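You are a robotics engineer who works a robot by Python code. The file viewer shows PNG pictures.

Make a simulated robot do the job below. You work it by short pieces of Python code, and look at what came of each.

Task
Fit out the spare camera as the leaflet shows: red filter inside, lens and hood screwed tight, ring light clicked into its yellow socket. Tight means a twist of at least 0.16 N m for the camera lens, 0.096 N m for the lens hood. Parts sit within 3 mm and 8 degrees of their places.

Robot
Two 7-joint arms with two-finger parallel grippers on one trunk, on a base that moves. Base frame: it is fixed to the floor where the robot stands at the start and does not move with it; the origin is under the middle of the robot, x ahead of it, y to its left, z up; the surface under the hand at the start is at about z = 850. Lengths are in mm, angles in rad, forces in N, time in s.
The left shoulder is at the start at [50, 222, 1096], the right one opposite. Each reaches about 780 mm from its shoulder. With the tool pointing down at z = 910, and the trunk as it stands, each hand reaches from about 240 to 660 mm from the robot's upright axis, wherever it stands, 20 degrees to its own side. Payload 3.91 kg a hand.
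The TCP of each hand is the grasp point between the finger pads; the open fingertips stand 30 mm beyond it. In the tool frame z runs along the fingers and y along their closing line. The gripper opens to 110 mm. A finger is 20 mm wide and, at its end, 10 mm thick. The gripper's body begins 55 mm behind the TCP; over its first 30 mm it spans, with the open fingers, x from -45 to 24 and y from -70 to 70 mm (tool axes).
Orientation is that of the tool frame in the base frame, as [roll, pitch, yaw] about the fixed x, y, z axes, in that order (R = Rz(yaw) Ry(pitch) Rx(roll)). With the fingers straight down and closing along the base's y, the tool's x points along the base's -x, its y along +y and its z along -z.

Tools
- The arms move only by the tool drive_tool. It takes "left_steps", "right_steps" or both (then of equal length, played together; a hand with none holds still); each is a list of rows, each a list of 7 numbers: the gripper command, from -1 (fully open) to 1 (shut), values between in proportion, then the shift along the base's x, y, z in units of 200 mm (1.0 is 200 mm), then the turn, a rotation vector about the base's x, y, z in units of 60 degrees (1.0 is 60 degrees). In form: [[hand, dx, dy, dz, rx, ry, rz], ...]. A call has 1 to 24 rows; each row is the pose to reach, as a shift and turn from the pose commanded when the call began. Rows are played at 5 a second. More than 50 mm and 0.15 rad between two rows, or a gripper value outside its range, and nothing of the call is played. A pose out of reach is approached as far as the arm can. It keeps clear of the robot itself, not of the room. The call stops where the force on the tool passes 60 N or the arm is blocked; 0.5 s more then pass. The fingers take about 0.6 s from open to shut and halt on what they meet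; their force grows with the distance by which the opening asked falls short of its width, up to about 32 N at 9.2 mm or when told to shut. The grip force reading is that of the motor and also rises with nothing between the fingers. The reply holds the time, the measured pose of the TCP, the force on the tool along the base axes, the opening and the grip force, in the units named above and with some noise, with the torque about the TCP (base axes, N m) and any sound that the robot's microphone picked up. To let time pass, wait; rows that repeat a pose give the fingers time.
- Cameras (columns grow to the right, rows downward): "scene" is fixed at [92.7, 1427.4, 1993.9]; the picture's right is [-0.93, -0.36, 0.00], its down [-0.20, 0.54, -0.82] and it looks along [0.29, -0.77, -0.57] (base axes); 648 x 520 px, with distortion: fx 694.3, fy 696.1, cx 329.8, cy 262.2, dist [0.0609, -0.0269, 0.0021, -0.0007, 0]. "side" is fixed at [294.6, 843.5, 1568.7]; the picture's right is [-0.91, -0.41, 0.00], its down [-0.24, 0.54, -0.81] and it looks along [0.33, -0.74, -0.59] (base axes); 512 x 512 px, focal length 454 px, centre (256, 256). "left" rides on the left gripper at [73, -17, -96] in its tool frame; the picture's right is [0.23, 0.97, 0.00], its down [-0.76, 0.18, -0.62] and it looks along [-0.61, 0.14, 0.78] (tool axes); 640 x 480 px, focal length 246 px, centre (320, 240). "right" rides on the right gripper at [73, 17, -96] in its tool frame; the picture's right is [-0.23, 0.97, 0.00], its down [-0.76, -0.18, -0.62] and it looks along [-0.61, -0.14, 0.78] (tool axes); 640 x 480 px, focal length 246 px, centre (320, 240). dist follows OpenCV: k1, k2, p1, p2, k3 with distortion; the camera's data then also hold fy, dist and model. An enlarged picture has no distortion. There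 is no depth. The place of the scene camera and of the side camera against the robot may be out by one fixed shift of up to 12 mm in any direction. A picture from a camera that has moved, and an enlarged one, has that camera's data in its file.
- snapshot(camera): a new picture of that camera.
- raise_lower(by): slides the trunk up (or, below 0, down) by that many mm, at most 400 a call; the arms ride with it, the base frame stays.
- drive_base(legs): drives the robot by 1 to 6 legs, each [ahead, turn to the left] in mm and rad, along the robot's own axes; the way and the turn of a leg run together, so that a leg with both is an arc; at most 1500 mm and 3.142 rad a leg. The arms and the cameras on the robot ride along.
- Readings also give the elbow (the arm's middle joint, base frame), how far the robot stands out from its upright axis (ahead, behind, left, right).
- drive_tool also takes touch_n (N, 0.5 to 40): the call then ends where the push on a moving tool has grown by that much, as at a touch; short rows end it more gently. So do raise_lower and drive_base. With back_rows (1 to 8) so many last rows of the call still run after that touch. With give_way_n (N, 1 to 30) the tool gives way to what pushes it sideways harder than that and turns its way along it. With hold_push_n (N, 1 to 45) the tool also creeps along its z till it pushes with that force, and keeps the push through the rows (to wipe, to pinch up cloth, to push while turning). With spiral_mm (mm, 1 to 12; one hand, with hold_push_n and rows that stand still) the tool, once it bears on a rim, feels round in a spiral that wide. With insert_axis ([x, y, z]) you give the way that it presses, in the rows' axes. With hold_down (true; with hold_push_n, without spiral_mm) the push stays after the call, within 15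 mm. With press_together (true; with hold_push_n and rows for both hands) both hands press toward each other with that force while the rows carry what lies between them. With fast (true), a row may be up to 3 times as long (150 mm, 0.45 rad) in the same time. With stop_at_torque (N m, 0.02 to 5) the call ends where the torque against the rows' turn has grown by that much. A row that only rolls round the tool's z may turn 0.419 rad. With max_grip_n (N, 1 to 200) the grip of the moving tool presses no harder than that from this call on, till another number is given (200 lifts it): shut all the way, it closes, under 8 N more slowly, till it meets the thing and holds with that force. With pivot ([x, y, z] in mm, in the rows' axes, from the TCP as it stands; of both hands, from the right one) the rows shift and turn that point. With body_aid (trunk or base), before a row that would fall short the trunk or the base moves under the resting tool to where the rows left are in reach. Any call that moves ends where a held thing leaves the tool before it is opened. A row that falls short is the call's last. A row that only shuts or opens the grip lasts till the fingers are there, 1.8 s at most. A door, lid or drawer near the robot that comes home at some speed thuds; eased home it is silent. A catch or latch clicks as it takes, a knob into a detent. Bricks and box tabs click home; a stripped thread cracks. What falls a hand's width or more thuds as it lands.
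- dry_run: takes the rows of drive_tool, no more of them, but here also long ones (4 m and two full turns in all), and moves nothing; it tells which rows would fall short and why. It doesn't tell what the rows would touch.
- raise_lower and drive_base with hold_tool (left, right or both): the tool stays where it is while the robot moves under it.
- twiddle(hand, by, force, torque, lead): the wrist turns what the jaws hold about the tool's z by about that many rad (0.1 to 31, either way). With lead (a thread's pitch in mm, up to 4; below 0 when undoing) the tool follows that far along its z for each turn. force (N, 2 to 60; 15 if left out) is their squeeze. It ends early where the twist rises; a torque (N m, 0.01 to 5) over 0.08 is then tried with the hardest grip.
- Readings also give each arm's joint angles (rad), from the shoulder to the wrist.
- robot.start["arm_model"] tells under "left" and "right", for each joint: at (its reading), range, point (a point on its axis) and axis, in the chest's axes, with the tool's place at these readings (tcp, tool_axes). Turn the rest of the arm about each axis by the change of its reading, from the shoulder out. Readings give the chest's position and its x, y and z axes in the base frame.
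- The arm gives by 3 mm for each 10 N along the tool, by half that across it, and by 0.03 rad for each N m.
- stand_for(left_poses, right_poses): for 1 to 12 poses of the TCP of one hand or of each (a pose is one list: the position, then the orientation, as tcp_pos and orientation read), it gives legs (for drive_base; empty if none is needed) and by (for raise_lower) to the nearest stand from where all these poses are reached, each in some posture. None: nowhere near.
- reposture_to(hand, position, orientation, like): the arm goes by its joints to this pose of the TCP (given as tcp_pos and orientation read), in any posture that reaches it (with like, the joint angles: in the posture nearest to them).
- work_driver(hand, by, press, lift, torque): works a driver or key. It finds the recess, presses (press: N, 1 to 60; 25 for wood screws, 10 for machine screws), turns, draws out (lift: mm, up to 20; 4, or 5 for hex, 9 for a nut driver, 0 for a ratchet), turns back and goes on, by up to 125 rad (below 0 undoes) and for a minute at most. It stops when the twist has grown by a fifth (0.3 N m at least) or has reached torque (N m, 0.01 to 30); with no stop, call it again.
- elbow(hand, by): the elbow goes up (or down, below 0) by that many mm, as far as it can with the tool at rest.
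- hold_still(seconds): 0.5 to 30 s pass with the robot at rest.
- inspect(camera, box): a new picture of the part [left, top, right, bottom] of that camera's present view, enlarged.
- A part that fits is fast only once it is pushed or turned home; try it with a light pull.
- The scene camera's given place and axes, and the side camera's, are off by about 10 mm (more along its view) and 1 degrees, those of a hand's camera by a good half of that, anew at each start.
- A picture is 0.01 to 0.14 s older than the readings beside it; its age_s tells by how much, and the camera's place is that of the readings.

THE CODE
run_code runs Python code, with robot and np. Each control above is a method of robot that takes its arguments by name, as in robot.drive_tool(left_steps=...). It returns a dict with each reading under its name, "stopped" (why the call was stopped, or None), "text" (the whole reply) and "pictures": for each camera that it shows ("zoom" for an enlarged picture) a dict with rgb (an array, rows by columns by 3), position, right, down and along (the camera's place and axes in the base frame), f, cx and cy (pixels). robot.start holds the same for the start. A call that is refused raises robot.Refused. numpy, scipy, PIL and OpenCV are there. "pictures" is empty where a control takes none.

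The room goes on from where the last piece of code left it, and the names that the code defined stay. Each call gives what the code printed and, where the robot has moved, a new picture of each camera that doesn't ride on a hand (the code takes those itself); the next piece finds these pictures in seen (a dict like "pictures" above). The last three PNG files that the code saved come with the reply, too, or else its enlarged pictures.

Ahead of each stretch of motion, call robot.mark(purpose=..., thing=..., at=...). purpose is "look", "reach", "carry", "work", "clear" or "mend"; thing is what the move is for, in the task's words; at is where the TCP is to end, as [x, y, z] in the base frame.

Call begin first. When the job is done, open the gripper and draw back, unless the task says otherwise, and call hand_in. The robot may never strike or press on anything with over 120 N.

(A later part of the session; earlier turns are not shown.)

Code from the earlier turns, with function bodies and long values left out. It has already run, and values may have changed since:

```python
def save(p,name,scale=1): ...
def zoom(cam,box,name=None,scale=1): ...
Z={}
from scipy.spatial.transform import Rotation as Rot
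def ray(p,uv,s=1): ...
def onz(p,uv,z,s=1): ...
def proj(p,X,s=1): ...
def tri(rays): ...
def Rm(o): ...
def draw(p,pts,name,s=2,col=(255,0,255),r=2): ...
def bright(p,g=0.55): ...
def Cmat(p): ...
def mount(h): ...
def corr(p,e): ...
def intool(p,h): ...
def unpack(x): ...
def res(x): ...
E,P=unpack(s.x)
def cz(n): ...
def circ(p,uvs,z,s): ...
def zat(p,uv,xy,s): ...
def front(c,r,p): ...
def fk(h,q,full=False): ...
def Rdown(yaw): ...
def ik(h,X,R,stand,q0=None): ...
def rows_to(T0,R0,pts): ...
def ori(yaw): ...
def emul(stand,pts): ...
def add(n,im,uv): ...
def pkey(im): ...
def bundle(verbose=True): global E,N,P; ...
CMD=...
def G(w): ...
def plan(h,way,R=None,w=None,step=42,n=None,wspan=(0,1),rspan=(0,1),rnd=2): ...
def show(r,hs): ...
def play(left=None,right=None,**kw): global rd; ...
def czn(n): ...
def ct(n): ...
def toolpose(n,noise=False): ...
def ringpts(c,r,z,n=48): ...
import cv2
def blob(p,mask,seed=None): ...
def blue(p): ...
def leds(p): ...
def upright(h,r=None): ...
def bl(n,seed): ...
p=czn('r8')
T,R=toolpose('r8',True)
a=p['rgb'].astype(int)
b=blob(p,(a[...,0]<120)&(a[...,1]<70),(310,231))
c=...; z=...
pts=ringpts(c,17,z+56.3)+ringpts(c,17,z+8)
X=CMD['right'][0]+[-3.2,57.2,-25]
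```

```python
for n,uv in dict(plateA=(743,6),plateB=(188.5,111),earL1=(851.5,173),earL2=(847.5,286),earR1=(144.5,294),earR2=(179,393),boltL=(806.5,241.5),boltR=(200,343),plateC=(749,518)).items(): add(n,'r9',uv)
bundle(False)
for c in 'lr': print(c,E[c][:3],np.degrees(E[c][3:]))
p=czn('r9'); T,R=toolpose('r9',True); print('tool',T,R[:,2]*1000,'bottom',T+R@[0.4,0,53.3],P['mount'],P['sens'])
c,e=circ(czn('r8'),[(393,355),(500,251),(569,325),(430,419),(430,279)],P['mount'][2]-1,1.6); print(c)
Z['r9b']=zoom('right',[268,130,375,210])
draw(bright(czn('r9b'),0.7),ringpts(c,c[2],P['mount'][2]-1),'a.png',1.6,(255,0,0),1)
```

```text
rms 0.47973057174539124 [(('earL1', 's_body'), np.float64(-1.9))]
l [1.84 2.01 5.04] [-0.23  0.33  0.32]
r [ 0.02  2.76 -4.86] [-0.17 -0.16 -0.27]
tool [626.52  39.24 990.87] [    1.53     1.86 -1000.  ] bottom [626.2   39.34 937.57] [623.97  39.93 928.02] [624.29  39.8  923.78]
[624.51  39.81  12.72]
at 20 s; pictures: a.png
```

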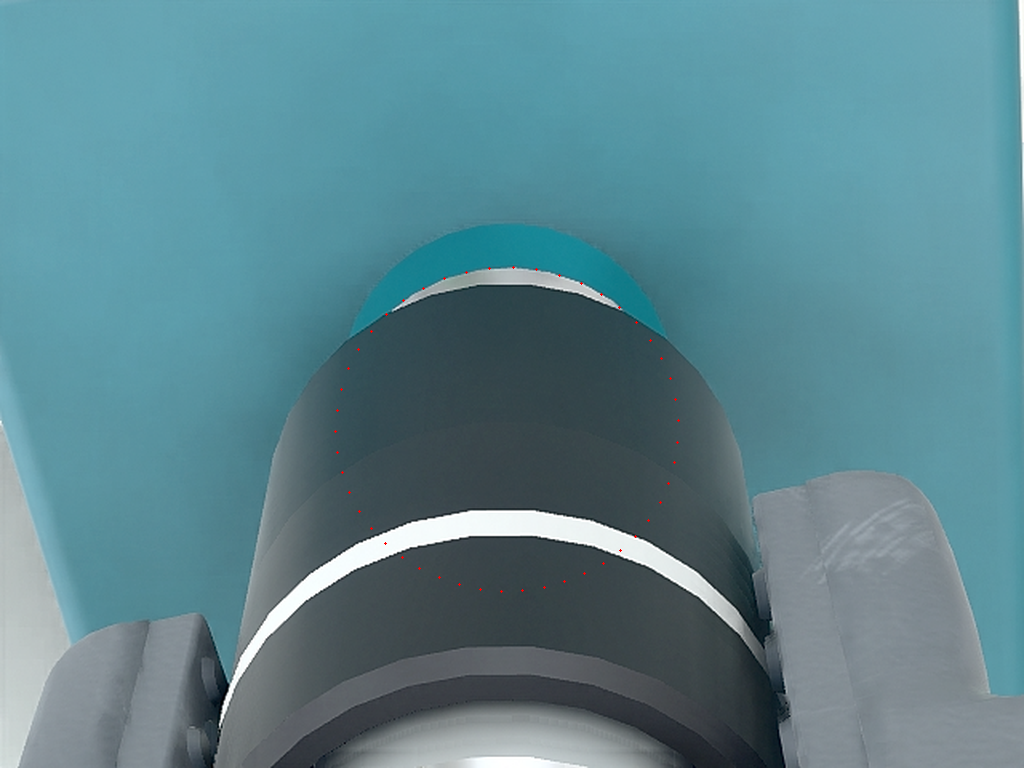

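```python
X0=CMD['right'][0]+[-1.7,0.45,0]; R=CMD['right'][1]
robot.mark(purpose='carry',thing='camera lens',at=list(X0+[0,0,-14]))
play(right=[(1.0,X0+[0,0,-dz],R) for dz in (2,5.5,8,10,12,14,16,18,20)],touch_n=4)
Z['r10']=zoom('right',[205,75,445,255],'b.png',1.6)
print(toolpose('r10'))
```

```text
t 22.4 stopped: stopped in row 9 (right hand): the force on the tool changed by as much as was asked; the commanded pose now lies on the row's line, as far along as the tool got
right tcp [623.0, 40.7, 976.6] ori [3.139, 0.0, 3.139] F [0.6, 0.6, -0.5] M [-0.02, -0.02, -0.02] gap 33.1 grip 31.5 q [1.927, 0.12, -1.752, 1.574, -1.215, 1.438, -1.742] cmd [623.1   39.65 971.  ]
  > right joints allow a turn about the tool's z of: [5.411, -1.222]
  > stopped in row 9 (right hand): the force on the tool changed by as much as was asked; the commanded pose now lies on the row's line, as far along as the tool got
chest [226.1, 0.5, 1095.8]
(array([623.16,  40.41, 975.34]), array([[-1.,  0.,  0.],
       [ 0.,  1.,  0.],
       [-0.,  0., -1.]]))
at 22 s; pictures: scene, side, b.png
```

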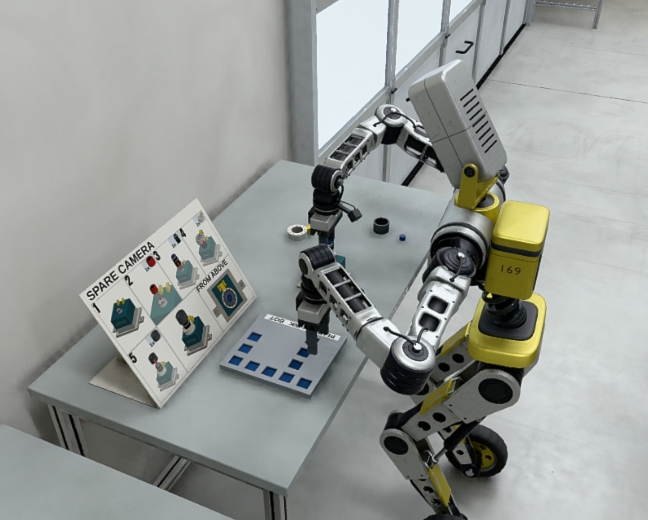

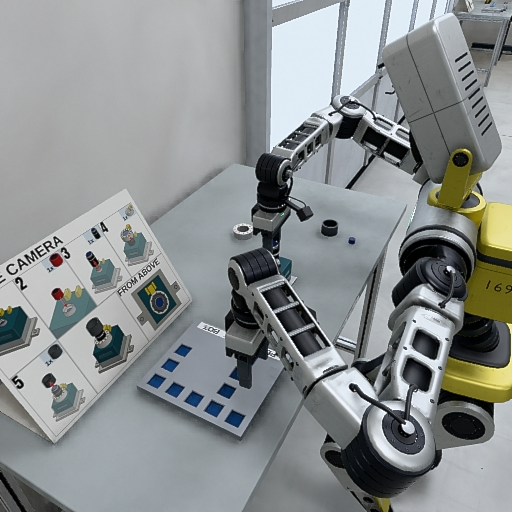

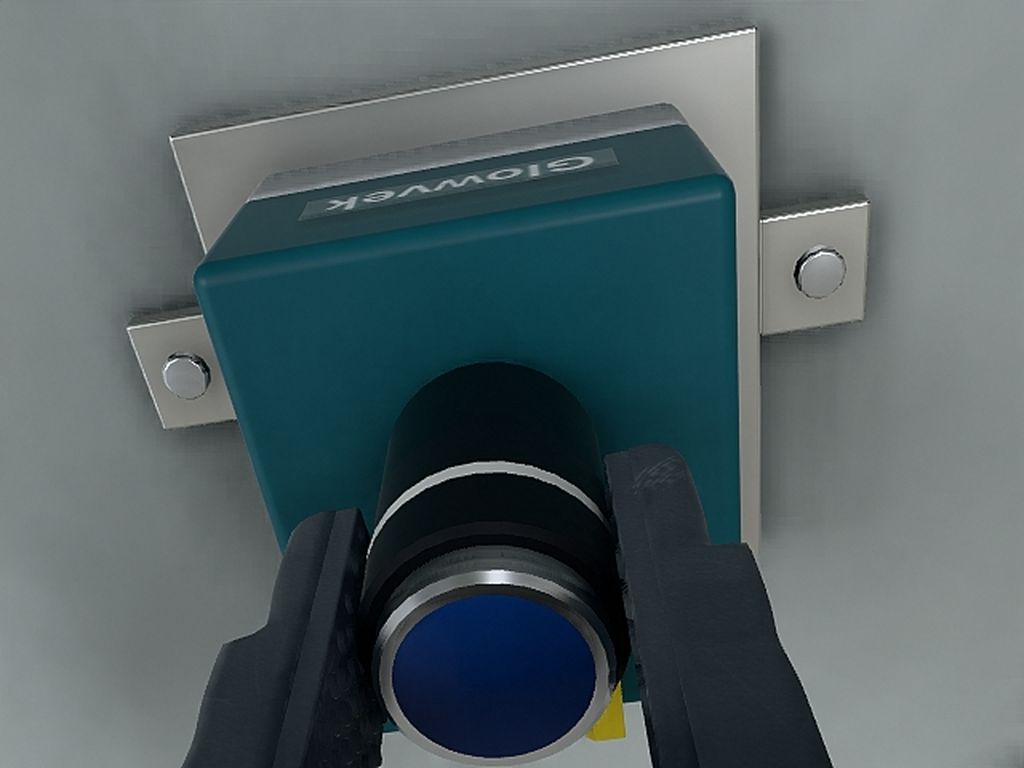

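```python
CMD['right'][0][2]=975.3
robot.mark(purpose='work',thing='camera lens',at=list(CMD['right'][0]+[0,0,-3]))
angs=np.r_[0.12,np.linspace(0.35,4.6,17)]
rows=[[1,0,0,0,0,0,float(-a/np.radians(60))] for a in angs]
print(robot.dry_run(right_steps=rows)['text'])
rd=robot.drive_tool(right_steps=rows,hold_push_n=4,stop_at_torque=0.13,max_grip_n=13); show(rd,['right'])
Z['r11']=zoom('right',[160,40,480,280],'b.png',1.6)
print(toolpose('r11'))
```

```text
every row is in reach
t 26.5 stopped: None
right tcp [622.6, 41.3, 974.9] ori [-3.14, 0.003, -1.463] F [-0.7, 3.7, 2.8] M [0.07, 0.1, -0.01] gap 33.5 grip 14.3 q [2.384, -0.106, -2.297, 1.578, -0.569, 1.019, 2.515] cmd [623.1   39.65 975.3 ]
  > right joints allow a turn about the tool's z of: [0.698, -5.934]
chest [225.9, 0.7, 1095.8]
(array([622.83,  42.25, 974.56]), array([[ 0.11, -0.99,  0.  ],
       [-0.99, -0.11,  0.  ],
       [-0.  , -0.  , -1.  ]]))
at 27 s; pictures: scene, side, b.png
```

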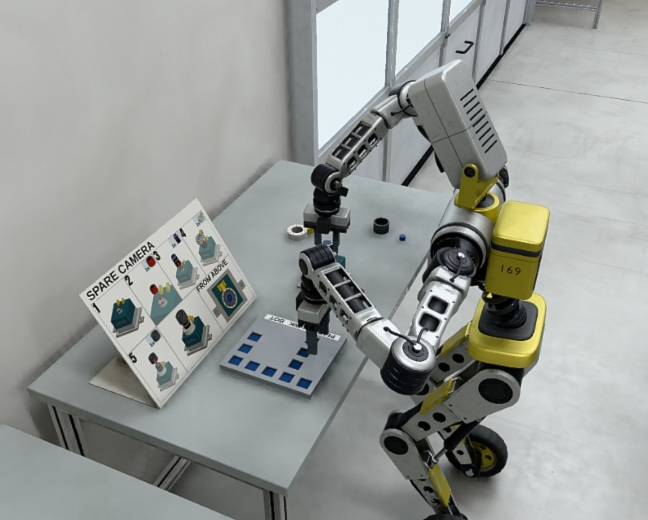

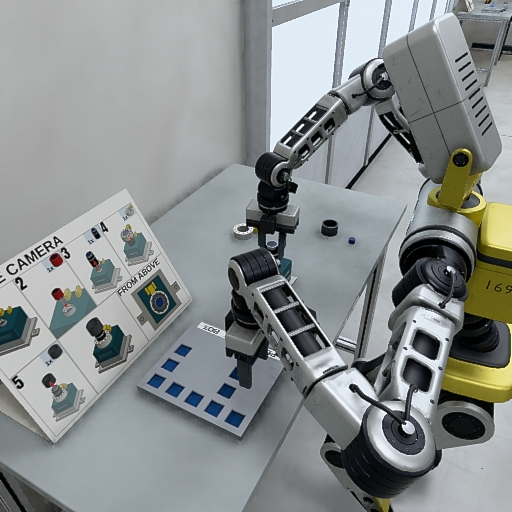

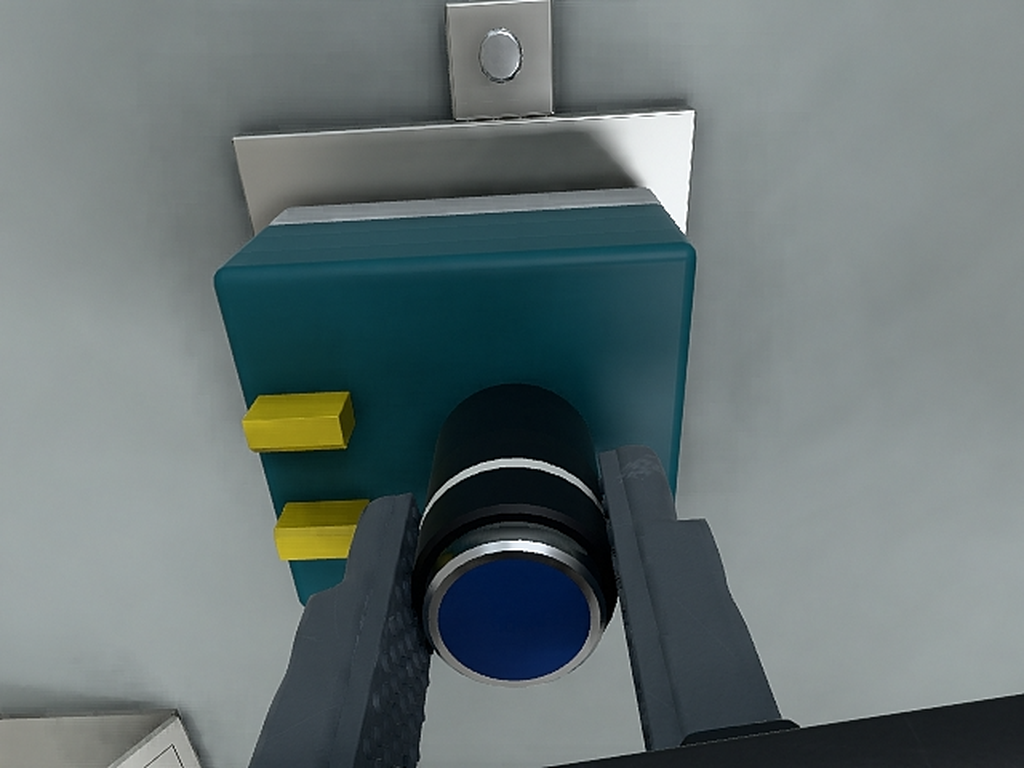

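```python
for n,uv in dict(plateA=(756,29),plateB=(170.5,138),earL1=(869,202),earL2=(863,320),earR1=(127,327),earR2=(164,429),boltL=(820.5,273.5),boltR=(185.5,377)).items(): add(n,'r10',uv)
for n,uv in dict(plateB=(694,110.5),plateD=(233,139.5),boltR=(500,56),earR2=(447,4),sockR1=(338,416),sockR2=(244,419),sockL2=(279,560)).items(): add(n,'r11',uv)
bundle(False)
for c in 'lr': print(c,E[c][:3],np.degrees(E[c][3:]))
def lens_in_tool(n,seed,r0=12.07):
    b=bl(n,seed); c1,_=circ(ct(n),b,0,1); c2,_=circ(ct(n),b,10,1); z=10*(r0-c1[2])/(c2[2]-c1[2]); c,_=circ(ct(n),b,z,1); return np.array([c[0],c[1],z])
Z['r11b']=zoom('right',[225,140,425,290])
print(lens_in_tool('r11b',(490,480)))
for n,sd in (('r9',(493,680)),('r10',(493,680)),('r11',(514,620))):
    T,R=toolpose(n,True); l=lens_in_tool(n,sd); print(n,'tool',T,R[:,2]*1000,'lens',l,T+R@l)
print(P['sens'])
```

```text
rms 0.5016346237717573 [(('earL1', 's_body'), np.float64(-1.9))]
l [1.73 2.24 5.04] [-0.13  0.38  0.33]
r [-0.01  3.15 -4.9 ] [-0.02 -0.15 -0.31]
[ 0.26 -0.02 -3.03]
r9 tool [626.22  39.49 990.69] [    1.14     2.26 -1000.  ] lens [ 0.3  -0.04 -3.05] [625.92  39.44 993.74]
r10 tool [623.97  40.34 975.63] [   3.26    1.18 -999.99] lens [ 0.41  0.08 -3.03] [623.55  40.41 978.66]
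r11 tool [623.61  40.62 975.  ] [   2.04    2.72 -999.99] lens [ 0.44  0.   -3.17] [623.65  40.17 978.17]
[623.74  40.09 923.68]
at 27 s; pictures: 091_zoom.png
```

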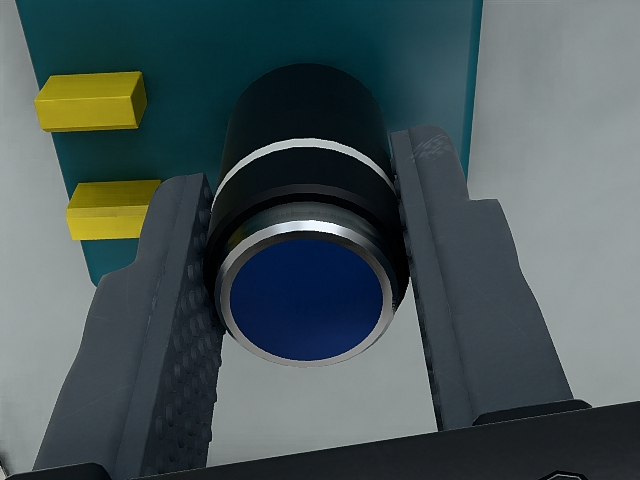

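```python
robot.mark(purpose='work',thing='camera lens',at=[623.5,40.3,972.5])
rd=robot.twiddle(hand='right',by=12,force=13,torque=0.22,lead=1.2); show(rd,['right'])
Z['r12']=zoom('right',[160,40,480,280],'b.png',1.6)
print(toolpose('r12'))
```

```text
t 56.2 stopped: None
right tcp [623.2, 40.0, 974.9] ori [-3.139, 0.006, -0.901] F [-0.1, 0.6, -0.3] M [-0.04, -0.03, 0.01] gap 51.3 grip 0.1 q [2.023, 0.099, -1.866, 1.581, -1.108, 1.337, 2.262] cmd [623.1   39.65 975.3 ]
  > left_mean force: [-0.22, -0.04, 0.53]
  > right_mean force: [0.13, 0.05, 0.24]
  > fingers rolled: 12.008
  > strokes: 5
chest [226.0, 0.5, 1095.5]
(array([621.11,  41.98, 973.93]), array([[ 0.62, -0.78, -0.  ],
       [-0.78, -0.62,  0.01],
       [-0.01, -0.  , -1.  ]]))
at 56 s; pictures: scene, side, b.png
```

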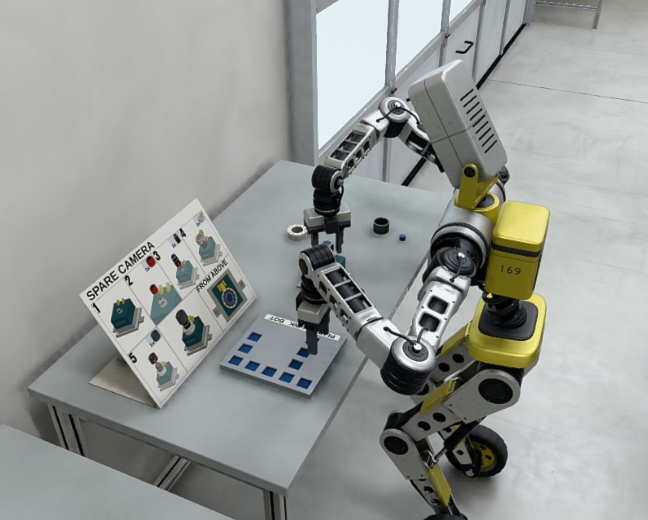

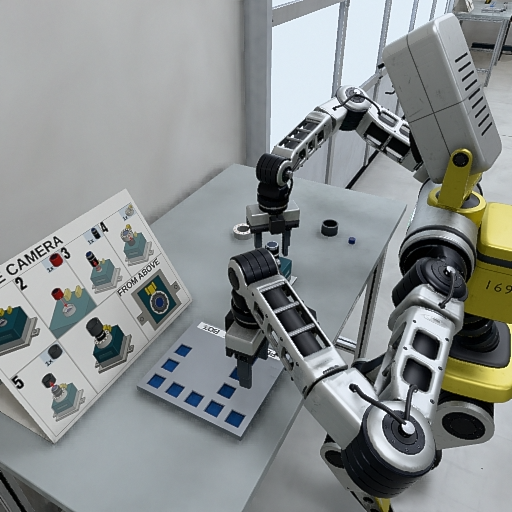

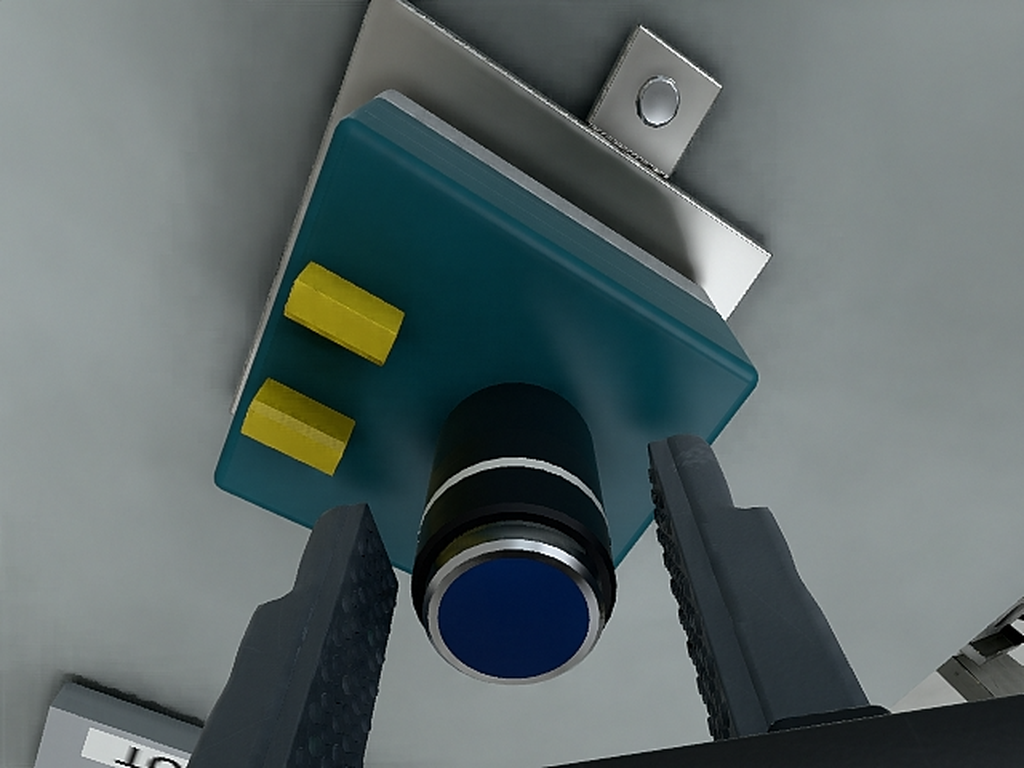

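```python
print(rd['text'])
for n,uv in dict(plateB=(770,256),boltR=(658,102),earR2=(641,26),earR1=(721,87),sockL2=(242,431),sockL1=(332,475),plateC=(231,413)).items(): add(n,'r12',uv)
bundle(False)
for c in 'lr': print(c,E[c][:3],np.degrees(E[c][3:]))
Z['r12b']=zoom('right',[225,140,425,290])
print(lens_in_tool('r11b',(490,480)),lens_in_tool('r12b',(490,480)))
for n,sd in (('r9',(493,680)),('r10',(493,680)),('r11',(514,620)),('r12',(514,620))):
    T,R=toolpose(n,True); l=lens_in_tool(n,sd); print(n,'tool',T,R[:,2]*1000,'lens',l,T+R@l)
print(P['sens'])
# body top from socket feet
print(tri([ray(czn('r12'),(311,262),1.6),ray(czn('r1_body'),(467,708),1.6),ray(czn('r11'),(258,396),1.6)]))
print(tri([ray(czn('r12'),(405,314),1.6),ray(czn('r1_body'),(503,605),1.6),ray(czn('r11'),(349,392),1.6),ray(czn('r8'),(370,539),1.6)]))
Z['s12']=zoom('side',[228,200,313,285],'a.png',2)
Z['c12']=zoom('scene',[272,205,380,291],'c.png',1.6)
```

```text
t: 56.2
left_tcp_pos: [518.1, 368.1, 975.4]
left_orientation: [3.141, 0.001, 3.138]
left_wrist_force: [0.5, 0.3, 0.4]
left_mean force: [-0.22, -0.04, 0.53]
left_wrist_torque: [-0.01, 0.0, 0.0]
left_finger_gap: 58.6
left_grasp_force: 0.2
left_joint angles: [1.948, 1.613, -1.665, 2.236, -1.407, 1.801, -2.499]
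left_elbow: [280.8, 519.2, 1096.9]
right_tcp_pos: [623.2, 40.0, 974.9]
right_orientation: [-3.139, 0.006, -0.901]
right_wrist_force: [-0.1, 0.6, -0.3]
right_mean force: [0.13, 0.05, 0.24]
right_wrist_torque: [-0.04, -0.03, 0.01]
right_finger_gap: 51.3
right_grasp_force: 0.1
right_joint angles: [2.023, 0.099, -1.866, 1.581, -1.108, 1.337, 2.262]
right_elbow: [545.5, -233.6, 1220.9]
trunk travel left (down, up): [-338.0, 145.0]
robot x, y, heading: [226.1, 1.1, -0.003]
stands out: [456.0, 293.0, 582.0, 293.0]
chest position: [226.0, 0.5, 1095.5]
chest axes: [[1.0, -0.0014, 0.0001], [0.0014, 1.0, -0.0001], [-0.0001, 0.0001, 1.0]]
fingers rolled: 12.008
strokes: 5
rms 0.5284271323910615 [(('earL1', 's_body'), np.float64(-1.9))]
l [1.6  2.32 5.01] [-0.1   0.42  0.34]
r [-0.13  3.34 -5.02] [ 0.05 -0.11 -0.3 ]
[ 0.28 -0.05 -3.09] [-0.14 -0.24 -2.09]
r9 tool [626.03  39.61 990.65] [    0.87     2.3  -1000.  ] lens [ 0.33 -0.07 -3.11] [625.7   39.53 993.76]
r10 tool [623.75  40.45 975.6 ] [   3.      1.23 -999.99] lens [ 0.43  0.04 -3.09] [623.31  40.5  978.69]
r11 tool [623.24  41.03 974.88] [   1.62    3.26 -999.99] lens [ 0.47 -0.03 -3.23] [623.31  40.56 978.1 ]
r12 tool [622.85  40.5  974.24] [  -0.04    5.26 -999.99] lens [-0.03 -0.21 -2.19] [623.    40.64 976.43]
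[623.28  40.27 923.93]
(array([674.02,  20.99, 919.2 ]), [np.float64(0.08328606185136139), np.float64(0.14105805578214906), np.float64(0.18125099985459364)])
(array([655.17,  22.2 , 919.4 ]), [np.float64(0.11346933360955243), np.float64(0.06167727935275406), np.float64(0.17602214427459417), np.float64(0.09133398526829672)])
at 56 s; pictures: a.png, c.png
```

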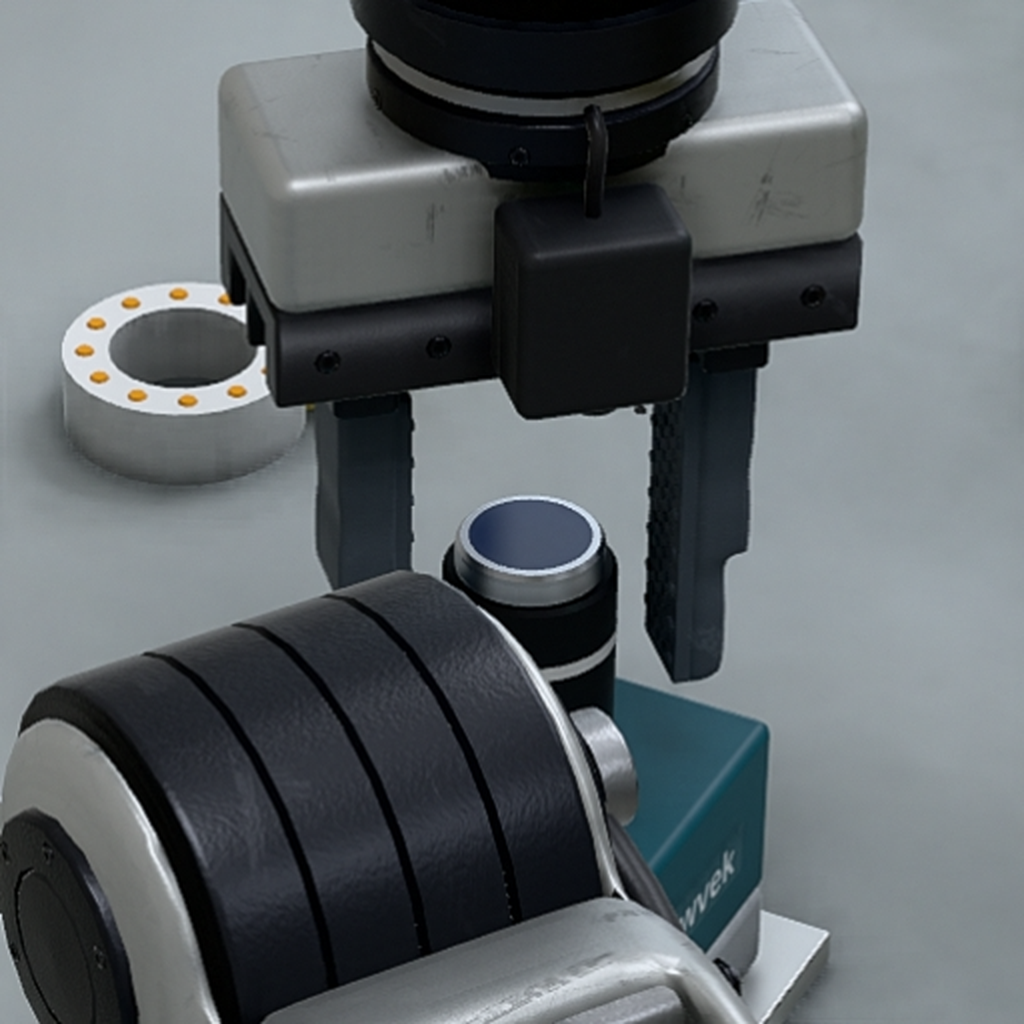

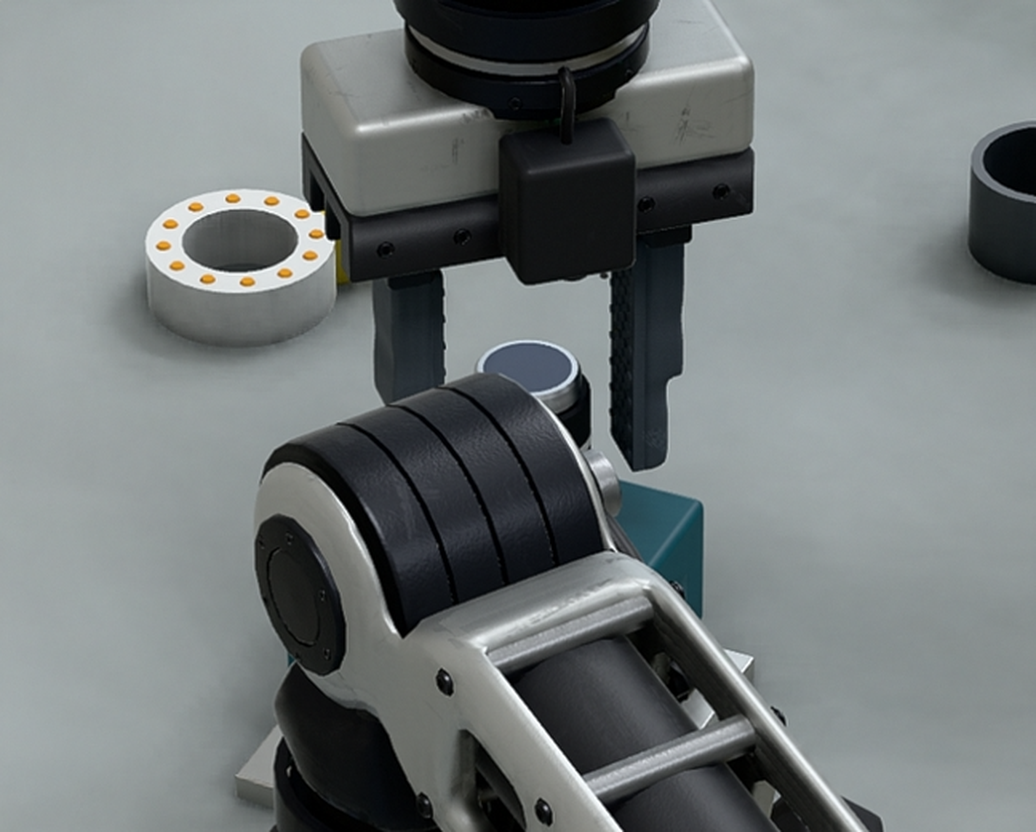

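```python
robot.mark(purpose='work',thing='camera lens',at=[623.2,40.4,973.3])
rd=robot.twiddle(hand='right',by=12,force=13,torque=0.22,lead=0.8); show(rd,['right'])
Z['r13']=zoom('right',[160,40,480,280],'b.png',1.6)
Z['s13']=zoom('side',[228,200,313,285],'a.png',2)
print(toolpose('r13'))
```

```text
t 89.7 stopped: the twist at the wrist rose to the torque asked for
right tcp [622.4, 40.6, 972.7] ori [3.137, -0.004, 2.272] F [0.6, -0.5, -0.1] M [0.0, -0.01, 0.0] gap 51.0 grip 0.0 q [1.773, 0.138, -1.583, 1.583, -1.37, 1.578, -0.829] cmd [623.1   39.65 975.3 ]
  > left_mean force: [0.22, -0.24, 0.21]
  > right_mean force: [0.26, -0.18, -0.21]
  > fingers rolled: 8.308
  > strokes: 6
chest [226.1, 0.5, 1095.5]
(array([623.12,  40.55, 973.37]), array([[-0.65,  0.76,  0.  ],
       [ 0.76,  0.65,  0.01],
       [ 0.  ,  0.01, -1.  ]]))
at 90 s; pictures: scene, side, b.png, a.png
```

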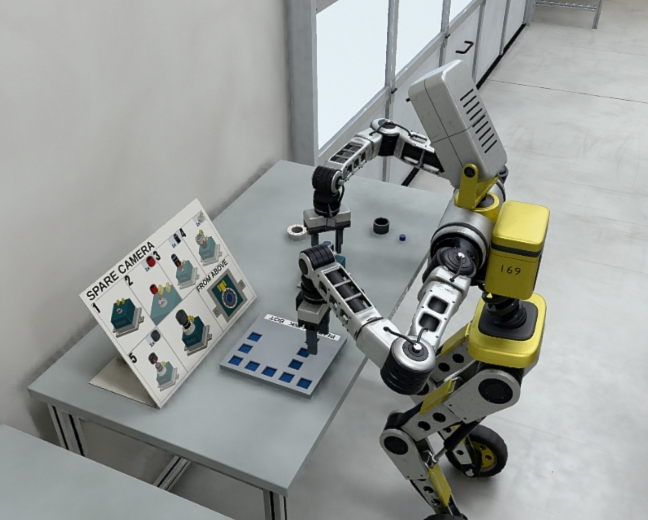

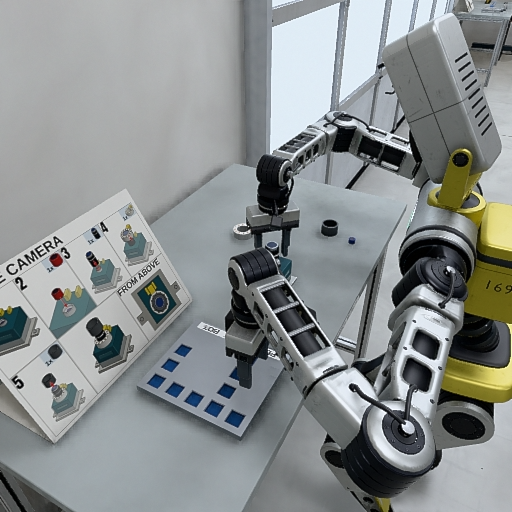

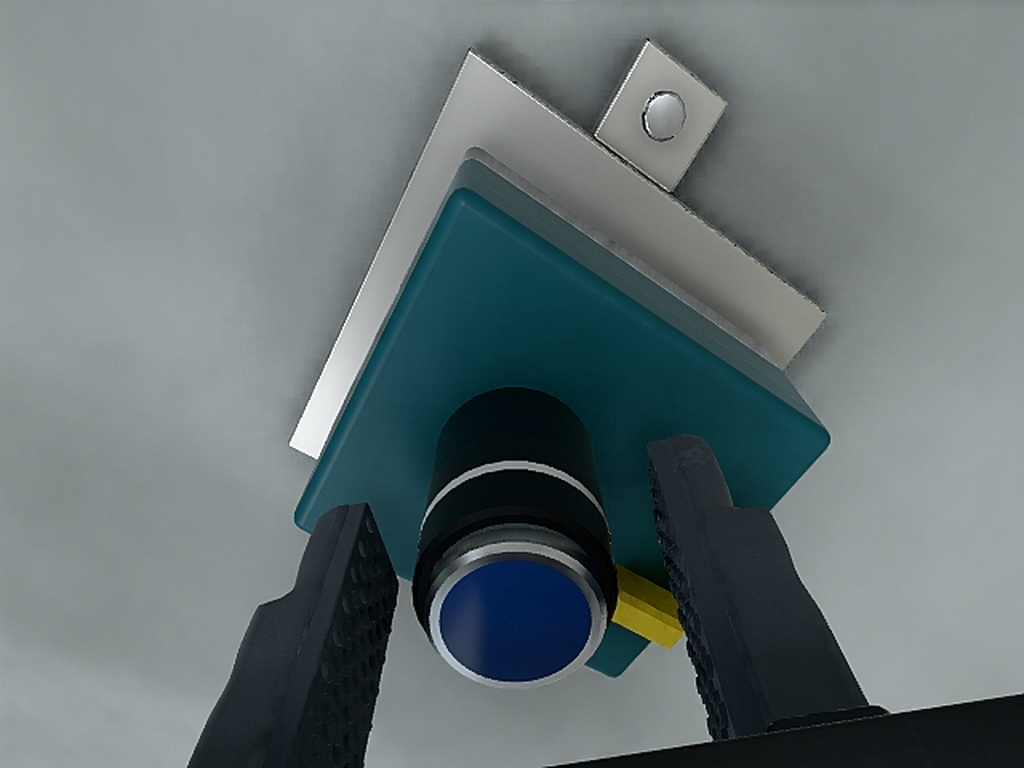

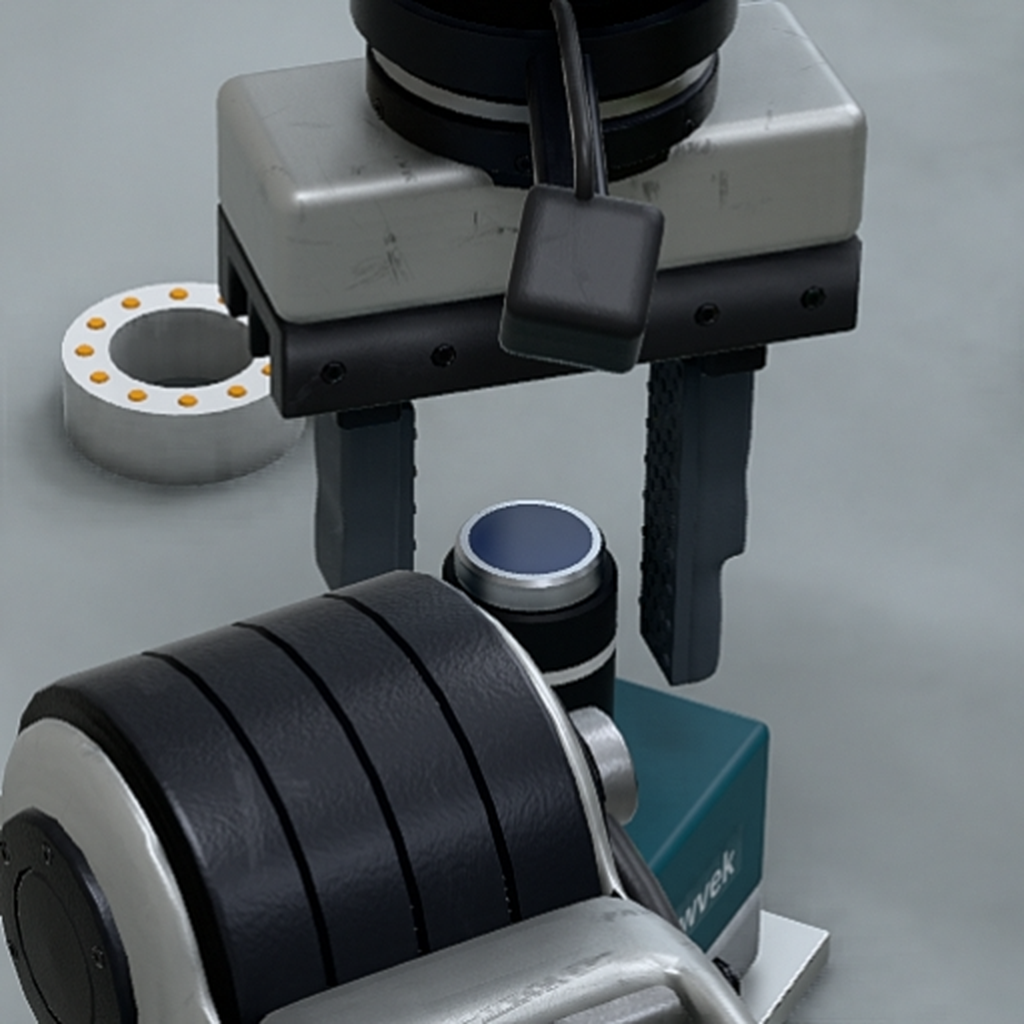

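```python
for n,uv in dict(plateA=(470,50),plateB=(289,445),boltL=(666,117),earL1=(648,40),earL2=(727,104),plateC=(825,315)).items(): add(n,'r13',uv)
bundle(False)
for c in 'lr': print(c,E[c][:3],np.degrees(E[c][3:]))
for n,sd in (('r10',(493,680)),('r11',(514,620)),('r12',(514,620)),('r13',(534,620))):
    T,R=toolpose(n,True); print(n,'tool',T,R[:,2]*1000)
def yawof(r,h='right'):
    x=-Rm(r[h+'_orientation'])[:,0]; return np.arctan2(x[1],x[0])
CMD['right']=[np.array([622.9,40.3,973.0]),Rdown(yawof(rd)),51.]
d=(P['plug1']+P['plug2'])/2-P['ring']; ya=np.arctan2(d[1],d[0]); print(P['ring'],np.degrees(ya),np.linalg.norm(d))
for a,b in (('plateC','plateA'),('plateD','plateB'),('sockL2','sockL1'),('sockR2','sockR1')):
    d=P[a]-P[b]; print(a,np.degrees(np.arctan2(d[1],d[0])))
for a,b in (('plateA','plateB'),('boltL','boltR'),('plateC','plateD')):
    d=P[a]-P[b]; print(a,np.degrees(np.arctan2(d[1],d[0]))-90)
print(P['sens'],(P['sockL1']+P['sockR1'])/2,(P['sockL2']+P['sockR2'])/2)
X=np.r_[P['ring'][:2],925]
robot.mark(purpose='reach',thing='ring light',at=list(X))
play(right=plan('right',[[622.9,40.3,1045],[745,-95,1010],X],R=Rdown(ya),w=82,n=12),max_grip_n=200)
Z['r14']=zoom('right',[205,110,445,290],'b.png',1.6)
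print(toolpose('r14'))
```

```text
rms 0.528702261433405 [(('earL1', 's_body'), np.float64(-1.9))]
l [1.6  2.32 4.99] [-0.1   0.43  0.34]
r [-0.23  3.35 -4.98] [ 0.06 -0.07 -0.3 ]
r10 tool [623.71  40.46 975.76] [   3.      1.27 -999.99]
r11 tool [623.23  41.06 974.95] [   1.63    3.31 -999.99]
r12 tool [622.85  40.55 974.29] [  -0.05    5.27 -999.99]
r13 tool [623.32  40.39 972.69] [   2.16    6.05 -999.98]
[ 787.63 -142.41  869.05] -136.66704929998878 49.732348468882655
plateC -3.9378183697892912
plateD -3.846207428990606
sockL2 -4.599299824297275
sockR2 -4.027543434565948
plateA -3.9038366792370596
boltL -3.8861317074234876
plateC -3.785090056782323
[623.25  40.31 924.04] [656.36  38.07 931.65] [675.04  36.66 932.02]
t 92.6 stopped: None
right tcp [786.0, -143.3, 925.7] ori [3.139, -0.006, 0.758] F [-0.6, -0.6, -0.2] M [-0.01, -0.03, -0.03] gap 82.7 grip 0.0 q [1.686, 0.393, -1.721, 1.122, -1.431, 1.518, -0.042] cmd [ 787.63 -142.41  925.  ]
  > right joints allow a turn about the tool's z of: [3.142, -2.967]
chest [226.1, 0.4, 1095.5]
(array([ 785.81, -144.63,  924.35]), array([[ 0.73,  0.69,  0.01],
       [ 0.69, -0.73,  0.  ],
       [ 0.01,  0.  , -1.  ]]))
at 93 s; pictures: scene, side, b.png
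```

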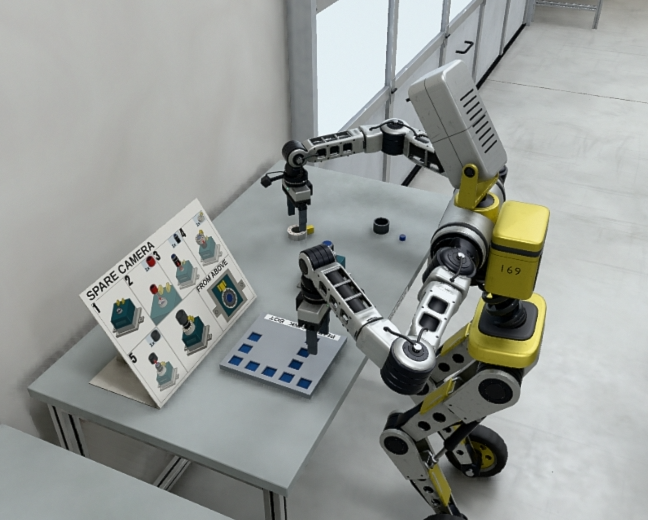

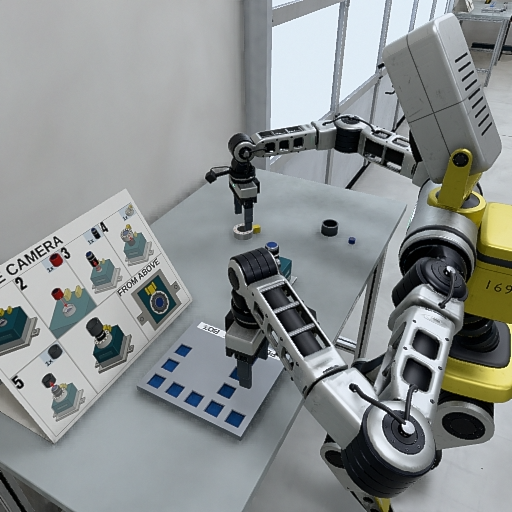

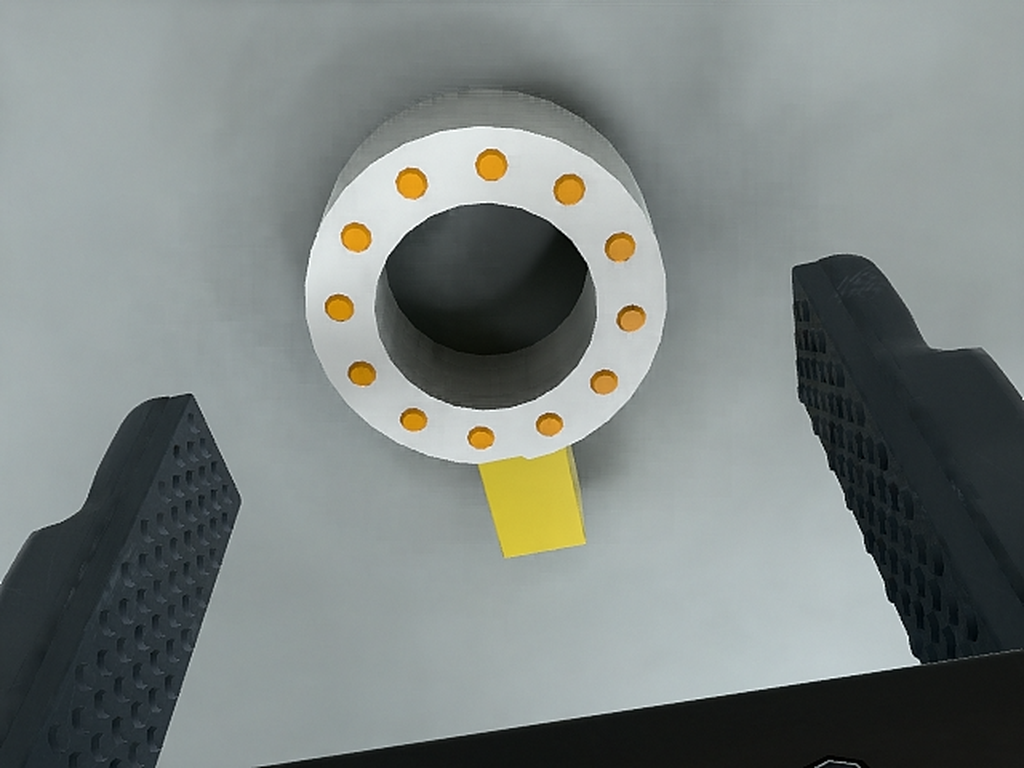

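```python
def ring_in_tool(n,r0=23.55):
    p=ct(n); l=leds(p); c1,_=circ(p,l,0,1); c2,_=circ(p,l,10,1); z=10*(r0-c1[2])/(c2[2]-c1[2]); c,e=circ(p,l,z,1)
    pts=np.array([onz(p,uv,z)[:2] for uv in l])-c[:2]; a=np.arctan2(pts[:,1],pts[:,0])
    ph=np.angle(np.mean(np.exp(12j*(a-np.radians(15)))))/12
    return np.array([c[0],c[1],z]),np.degrees(ph),len(l),e
print(ring_in_tool('r14'))
p=cz('r14'); c,e=circ(p,leds(p),P['ring'][2]+0.4,1); print(c,e)
add('ring','r14',tuple(proj(p,[c[0],c[1],P['ring'][2]],1.6))); add('plug1','r14',(504,558)); add('plug2','r14',(585,544))
bundle(False)
for c in 'lr': print(c,E[c][:3],np.degrees(E[c][3:]))
T,R=toolpose('r14',True); print('tool',T,R[:,2]*1000,'ring',P['ring'],P['ring']-T,R.T@(P['ring']-T),R.T@(P['plug1']-T),R.T@(P['plug2']-T))
for n in ('r6b','r1_ring','s_parts','r14'):
    p=czn(n); print(n,circ(p,leds(p),P['ring'][2]+0.4,1))
print(ring_in_tool('r14'))
```

```text
(array([ 0.93, -1.3 , 54.67]), np.float64(0.09139673554591556), 12, np.float64(0.050893777379350524))
[ 785.85 -143.01   23.55] 0.025076326922203407
rms 0.5276639602152404 [(('earL1', 's_body'), np.float64(-1.9))]
l [1.67 2.32 4.97] [-0.1   0.4   0.35]
r [-0.23  3.36 -5.03] [ 0.06 -0.08 -0.29]
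tool [ 786.59 -144.42  923.84] [   7.04    1.93 -999.97] ring [ 787.1  -142.48  869.6 ] [  0.51   1.95 -54.24] [ 1.36 -1.25 54.25] [-48.39  -9.3   54.01] [-48.35   6.38  53.95]
r6b (array([ 787.03, -142.41,   23.52]), np.float64(0.03145990336587445))
r1_ring (array([ 787.04, -142.7 ,   23.46]), np.float64(0.0395871013506337))
s_parts (array([ 787.2 , -142.51,   23.52]), np.float64(0.22455800850737262))
r14 (array([ 787.14, -142.53,   23.39]), np.float64(0.028668615197485536))
(array([ 0.96, -1.29, 54.64]), np.float64(0.10226872045574151), 12, np.float64(0.050132137220547435))
at 93 s; pictures: none, as the robot has not moved
```

```python
def upright(h,k=0.7):
    z=Rm(rd[h+'_orientation'])[:,2]
    return Rot.from_rotvec(k*np.cross(z,[0,0,-1.])).as_matrix()@CMD[h][1]
X=CMD['right'][0]+[0.6,1.8,-38.6]; R=upright('right')
robot.mark(purpose='reach',thing='ring light',at=list(X))
play(right=plan('right',[X],R=R,w=70,n=3)+[(1.0,X,R)])
Z['r15']=zoom('right',[205,125,445,305],'b.png',1.6)
print(toolpose('r15'),ring_in_tool('r15',23.5))
```

```text
t 94.5 stopped: None
right tcp [787.7, -141.2, 885.5] ori [-3.141, 0.005, 0.756] F [-0.4, 0.1, -0.7] M [-0.02, 0.02, 0.0] gap 56.8 grip 32.6 q [1.62, 0.375, -1.74, 1.1, -1.461, 1.461, -0.045] cmd [ 788.23 -140.61  886.4 ]
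  > right joints allow a turn about the tool's z of: [2.967, -2.967]
chest [226.2, 0.4, 1095.5]
(array([ 788.46, -142.08,  885.37]), array([[ 0.73,  0.69, -0.  ],
       [ 0.69, -0.73, -0.  ],
       [-0.01, -0.  , -1.  ]])) (array([-1.6 ,  0.03, 16.35]), np.float64(0.12099048353943309), 11, np.float64(0.2043588375256995))
at 95 s; pictures: scene, side, b.png
```

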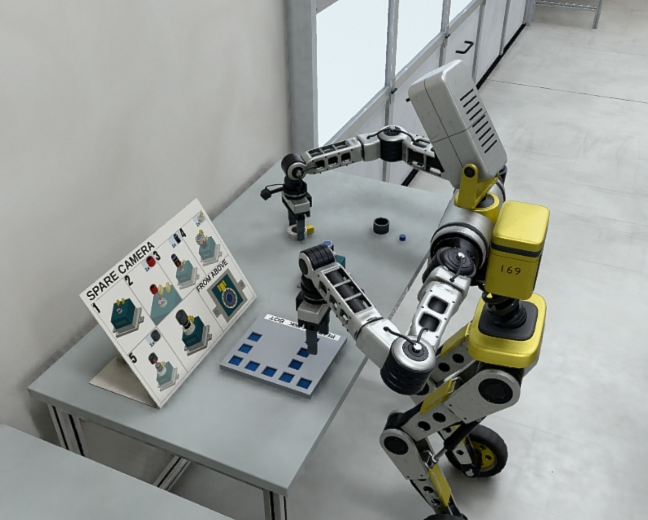

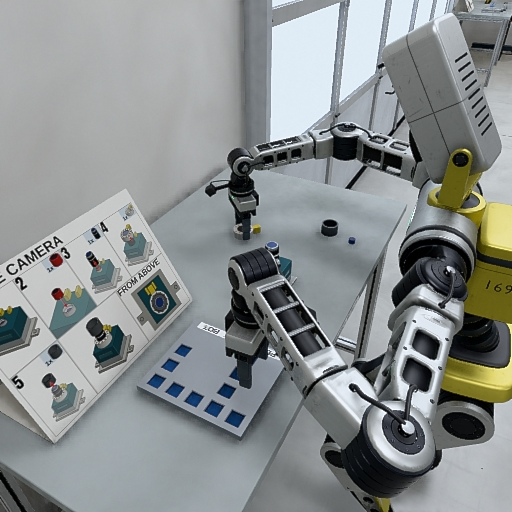

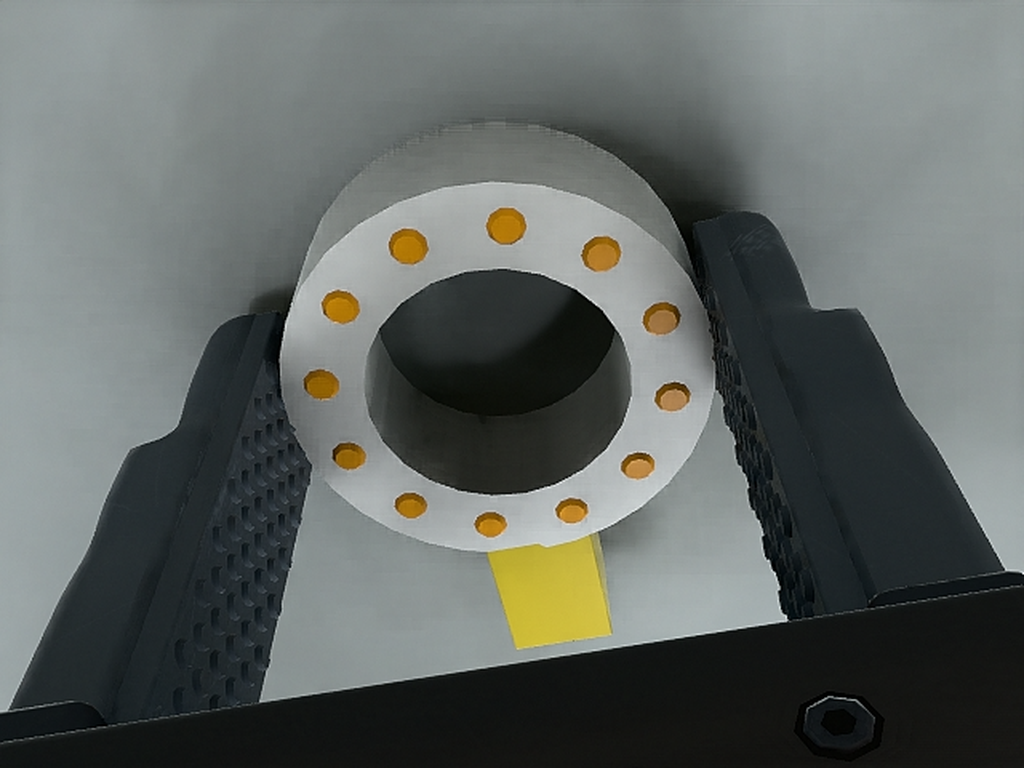

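```python
def leds(p):
    a=p['rgb'].astype(float); m=(a[...,0]-a[...,2]>45)&(a[...,1]/np.maximum(a[...,0],1)<0.84)
    m=cv2.morphologyEx(m.astype(np.uint8),cv2.MORPH_OPEN,np.ones((3,3),np.uint8))
    n,lab,stt,cen=cv2.connectedComponentsWithStats(m)
    big=np.median(np.sort(stt[1:,4])[::-1][:8])
    return np.array([cen[k]+0.5 for k in range(1,n) if 0.4*big<stt[k,4]<2*big])
print(ring_in_tool('r15',23.45))
X=np.array([622.2,41,1023])
Rt=Rot.from_euler('z',np.radians(-3.9)-yawof(rd)).as_matrix()@upright('right',0.5)
print(Rt[:,2]*1000,CMD['right'][1][:,2]*1000)
robot.mark(purpose='carry',thing='ring light',at=list(X))
play(right=plan('right',[[780,-132,965],[690,-35,1045],[630,32,1040],X],R=Rt,n=19,rspan=(0.0,1)))
Z['r16']=zoom('right',[185,65,465,275],'b.png',1.6)
Z['s16']=zoom('side',[228,195,313,280],'a.png',2)
print(toolpose('r16'),ring_in_tool('r16',23.45))
print({n:proj(cz('r16'),P[n],1.6) for n in ('plateA','plateB','earL1','earL2','earR1','earR2','boltL','boltR')})
```

```text
(array([-1.42,  0.05, 16.16]), np.float64(0.2568136028152742), 12, np.float64(0.028471515851432372))
[    1.6     -1.62 -1000.  ] [  -4.3    -1.57 -999.99]
t 98.8 stopped: None
right tcp [621.3, 39.9, 1021.4] ori [3.14, 0.0, 3.074] F [-0.3, 0.1, -0.7] M [-0.03, 0.0, -0.03] gap 56.8 grip 32.2 q [1.829, 0.126, -1.491, 1.531, -1.316, 1.688, -1.644] cmd [ 622.2   41.  1023. ]
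  > right joints allow a turn about the tool's z of: [5.236, -1.396]
chest [225.7, 0.1, 1094.8]
(array([ 621.83,   40.3 , 1022.57]), array([[-1.  ,  0.07,  0.  ],
       [ 0.07,  1.  ,  0.  ],
       [-0.  ,  0.  , -1.  ]])) (array([-1.4 ,  0.04, 16.08]), np.float64(0.23242407868483922), 12, np.float64(0.045804628484258814))
{'plateA': array([672.4 ,  35.07]), 'plateB': array([260.26, 145.44]), 'earL1': array([766.69, 156.43]), 'earL2': array([770.32, 244.46]), 'earR1': array([233.05, 287.3 ]), 'earR2': array([262.  , 361.61]), 'boltL': array([735.48, 212.3 ]), 'boltR': array([276.22, 321.51])}
at 99 s; pictures: scene, side, b.png, a.png
```

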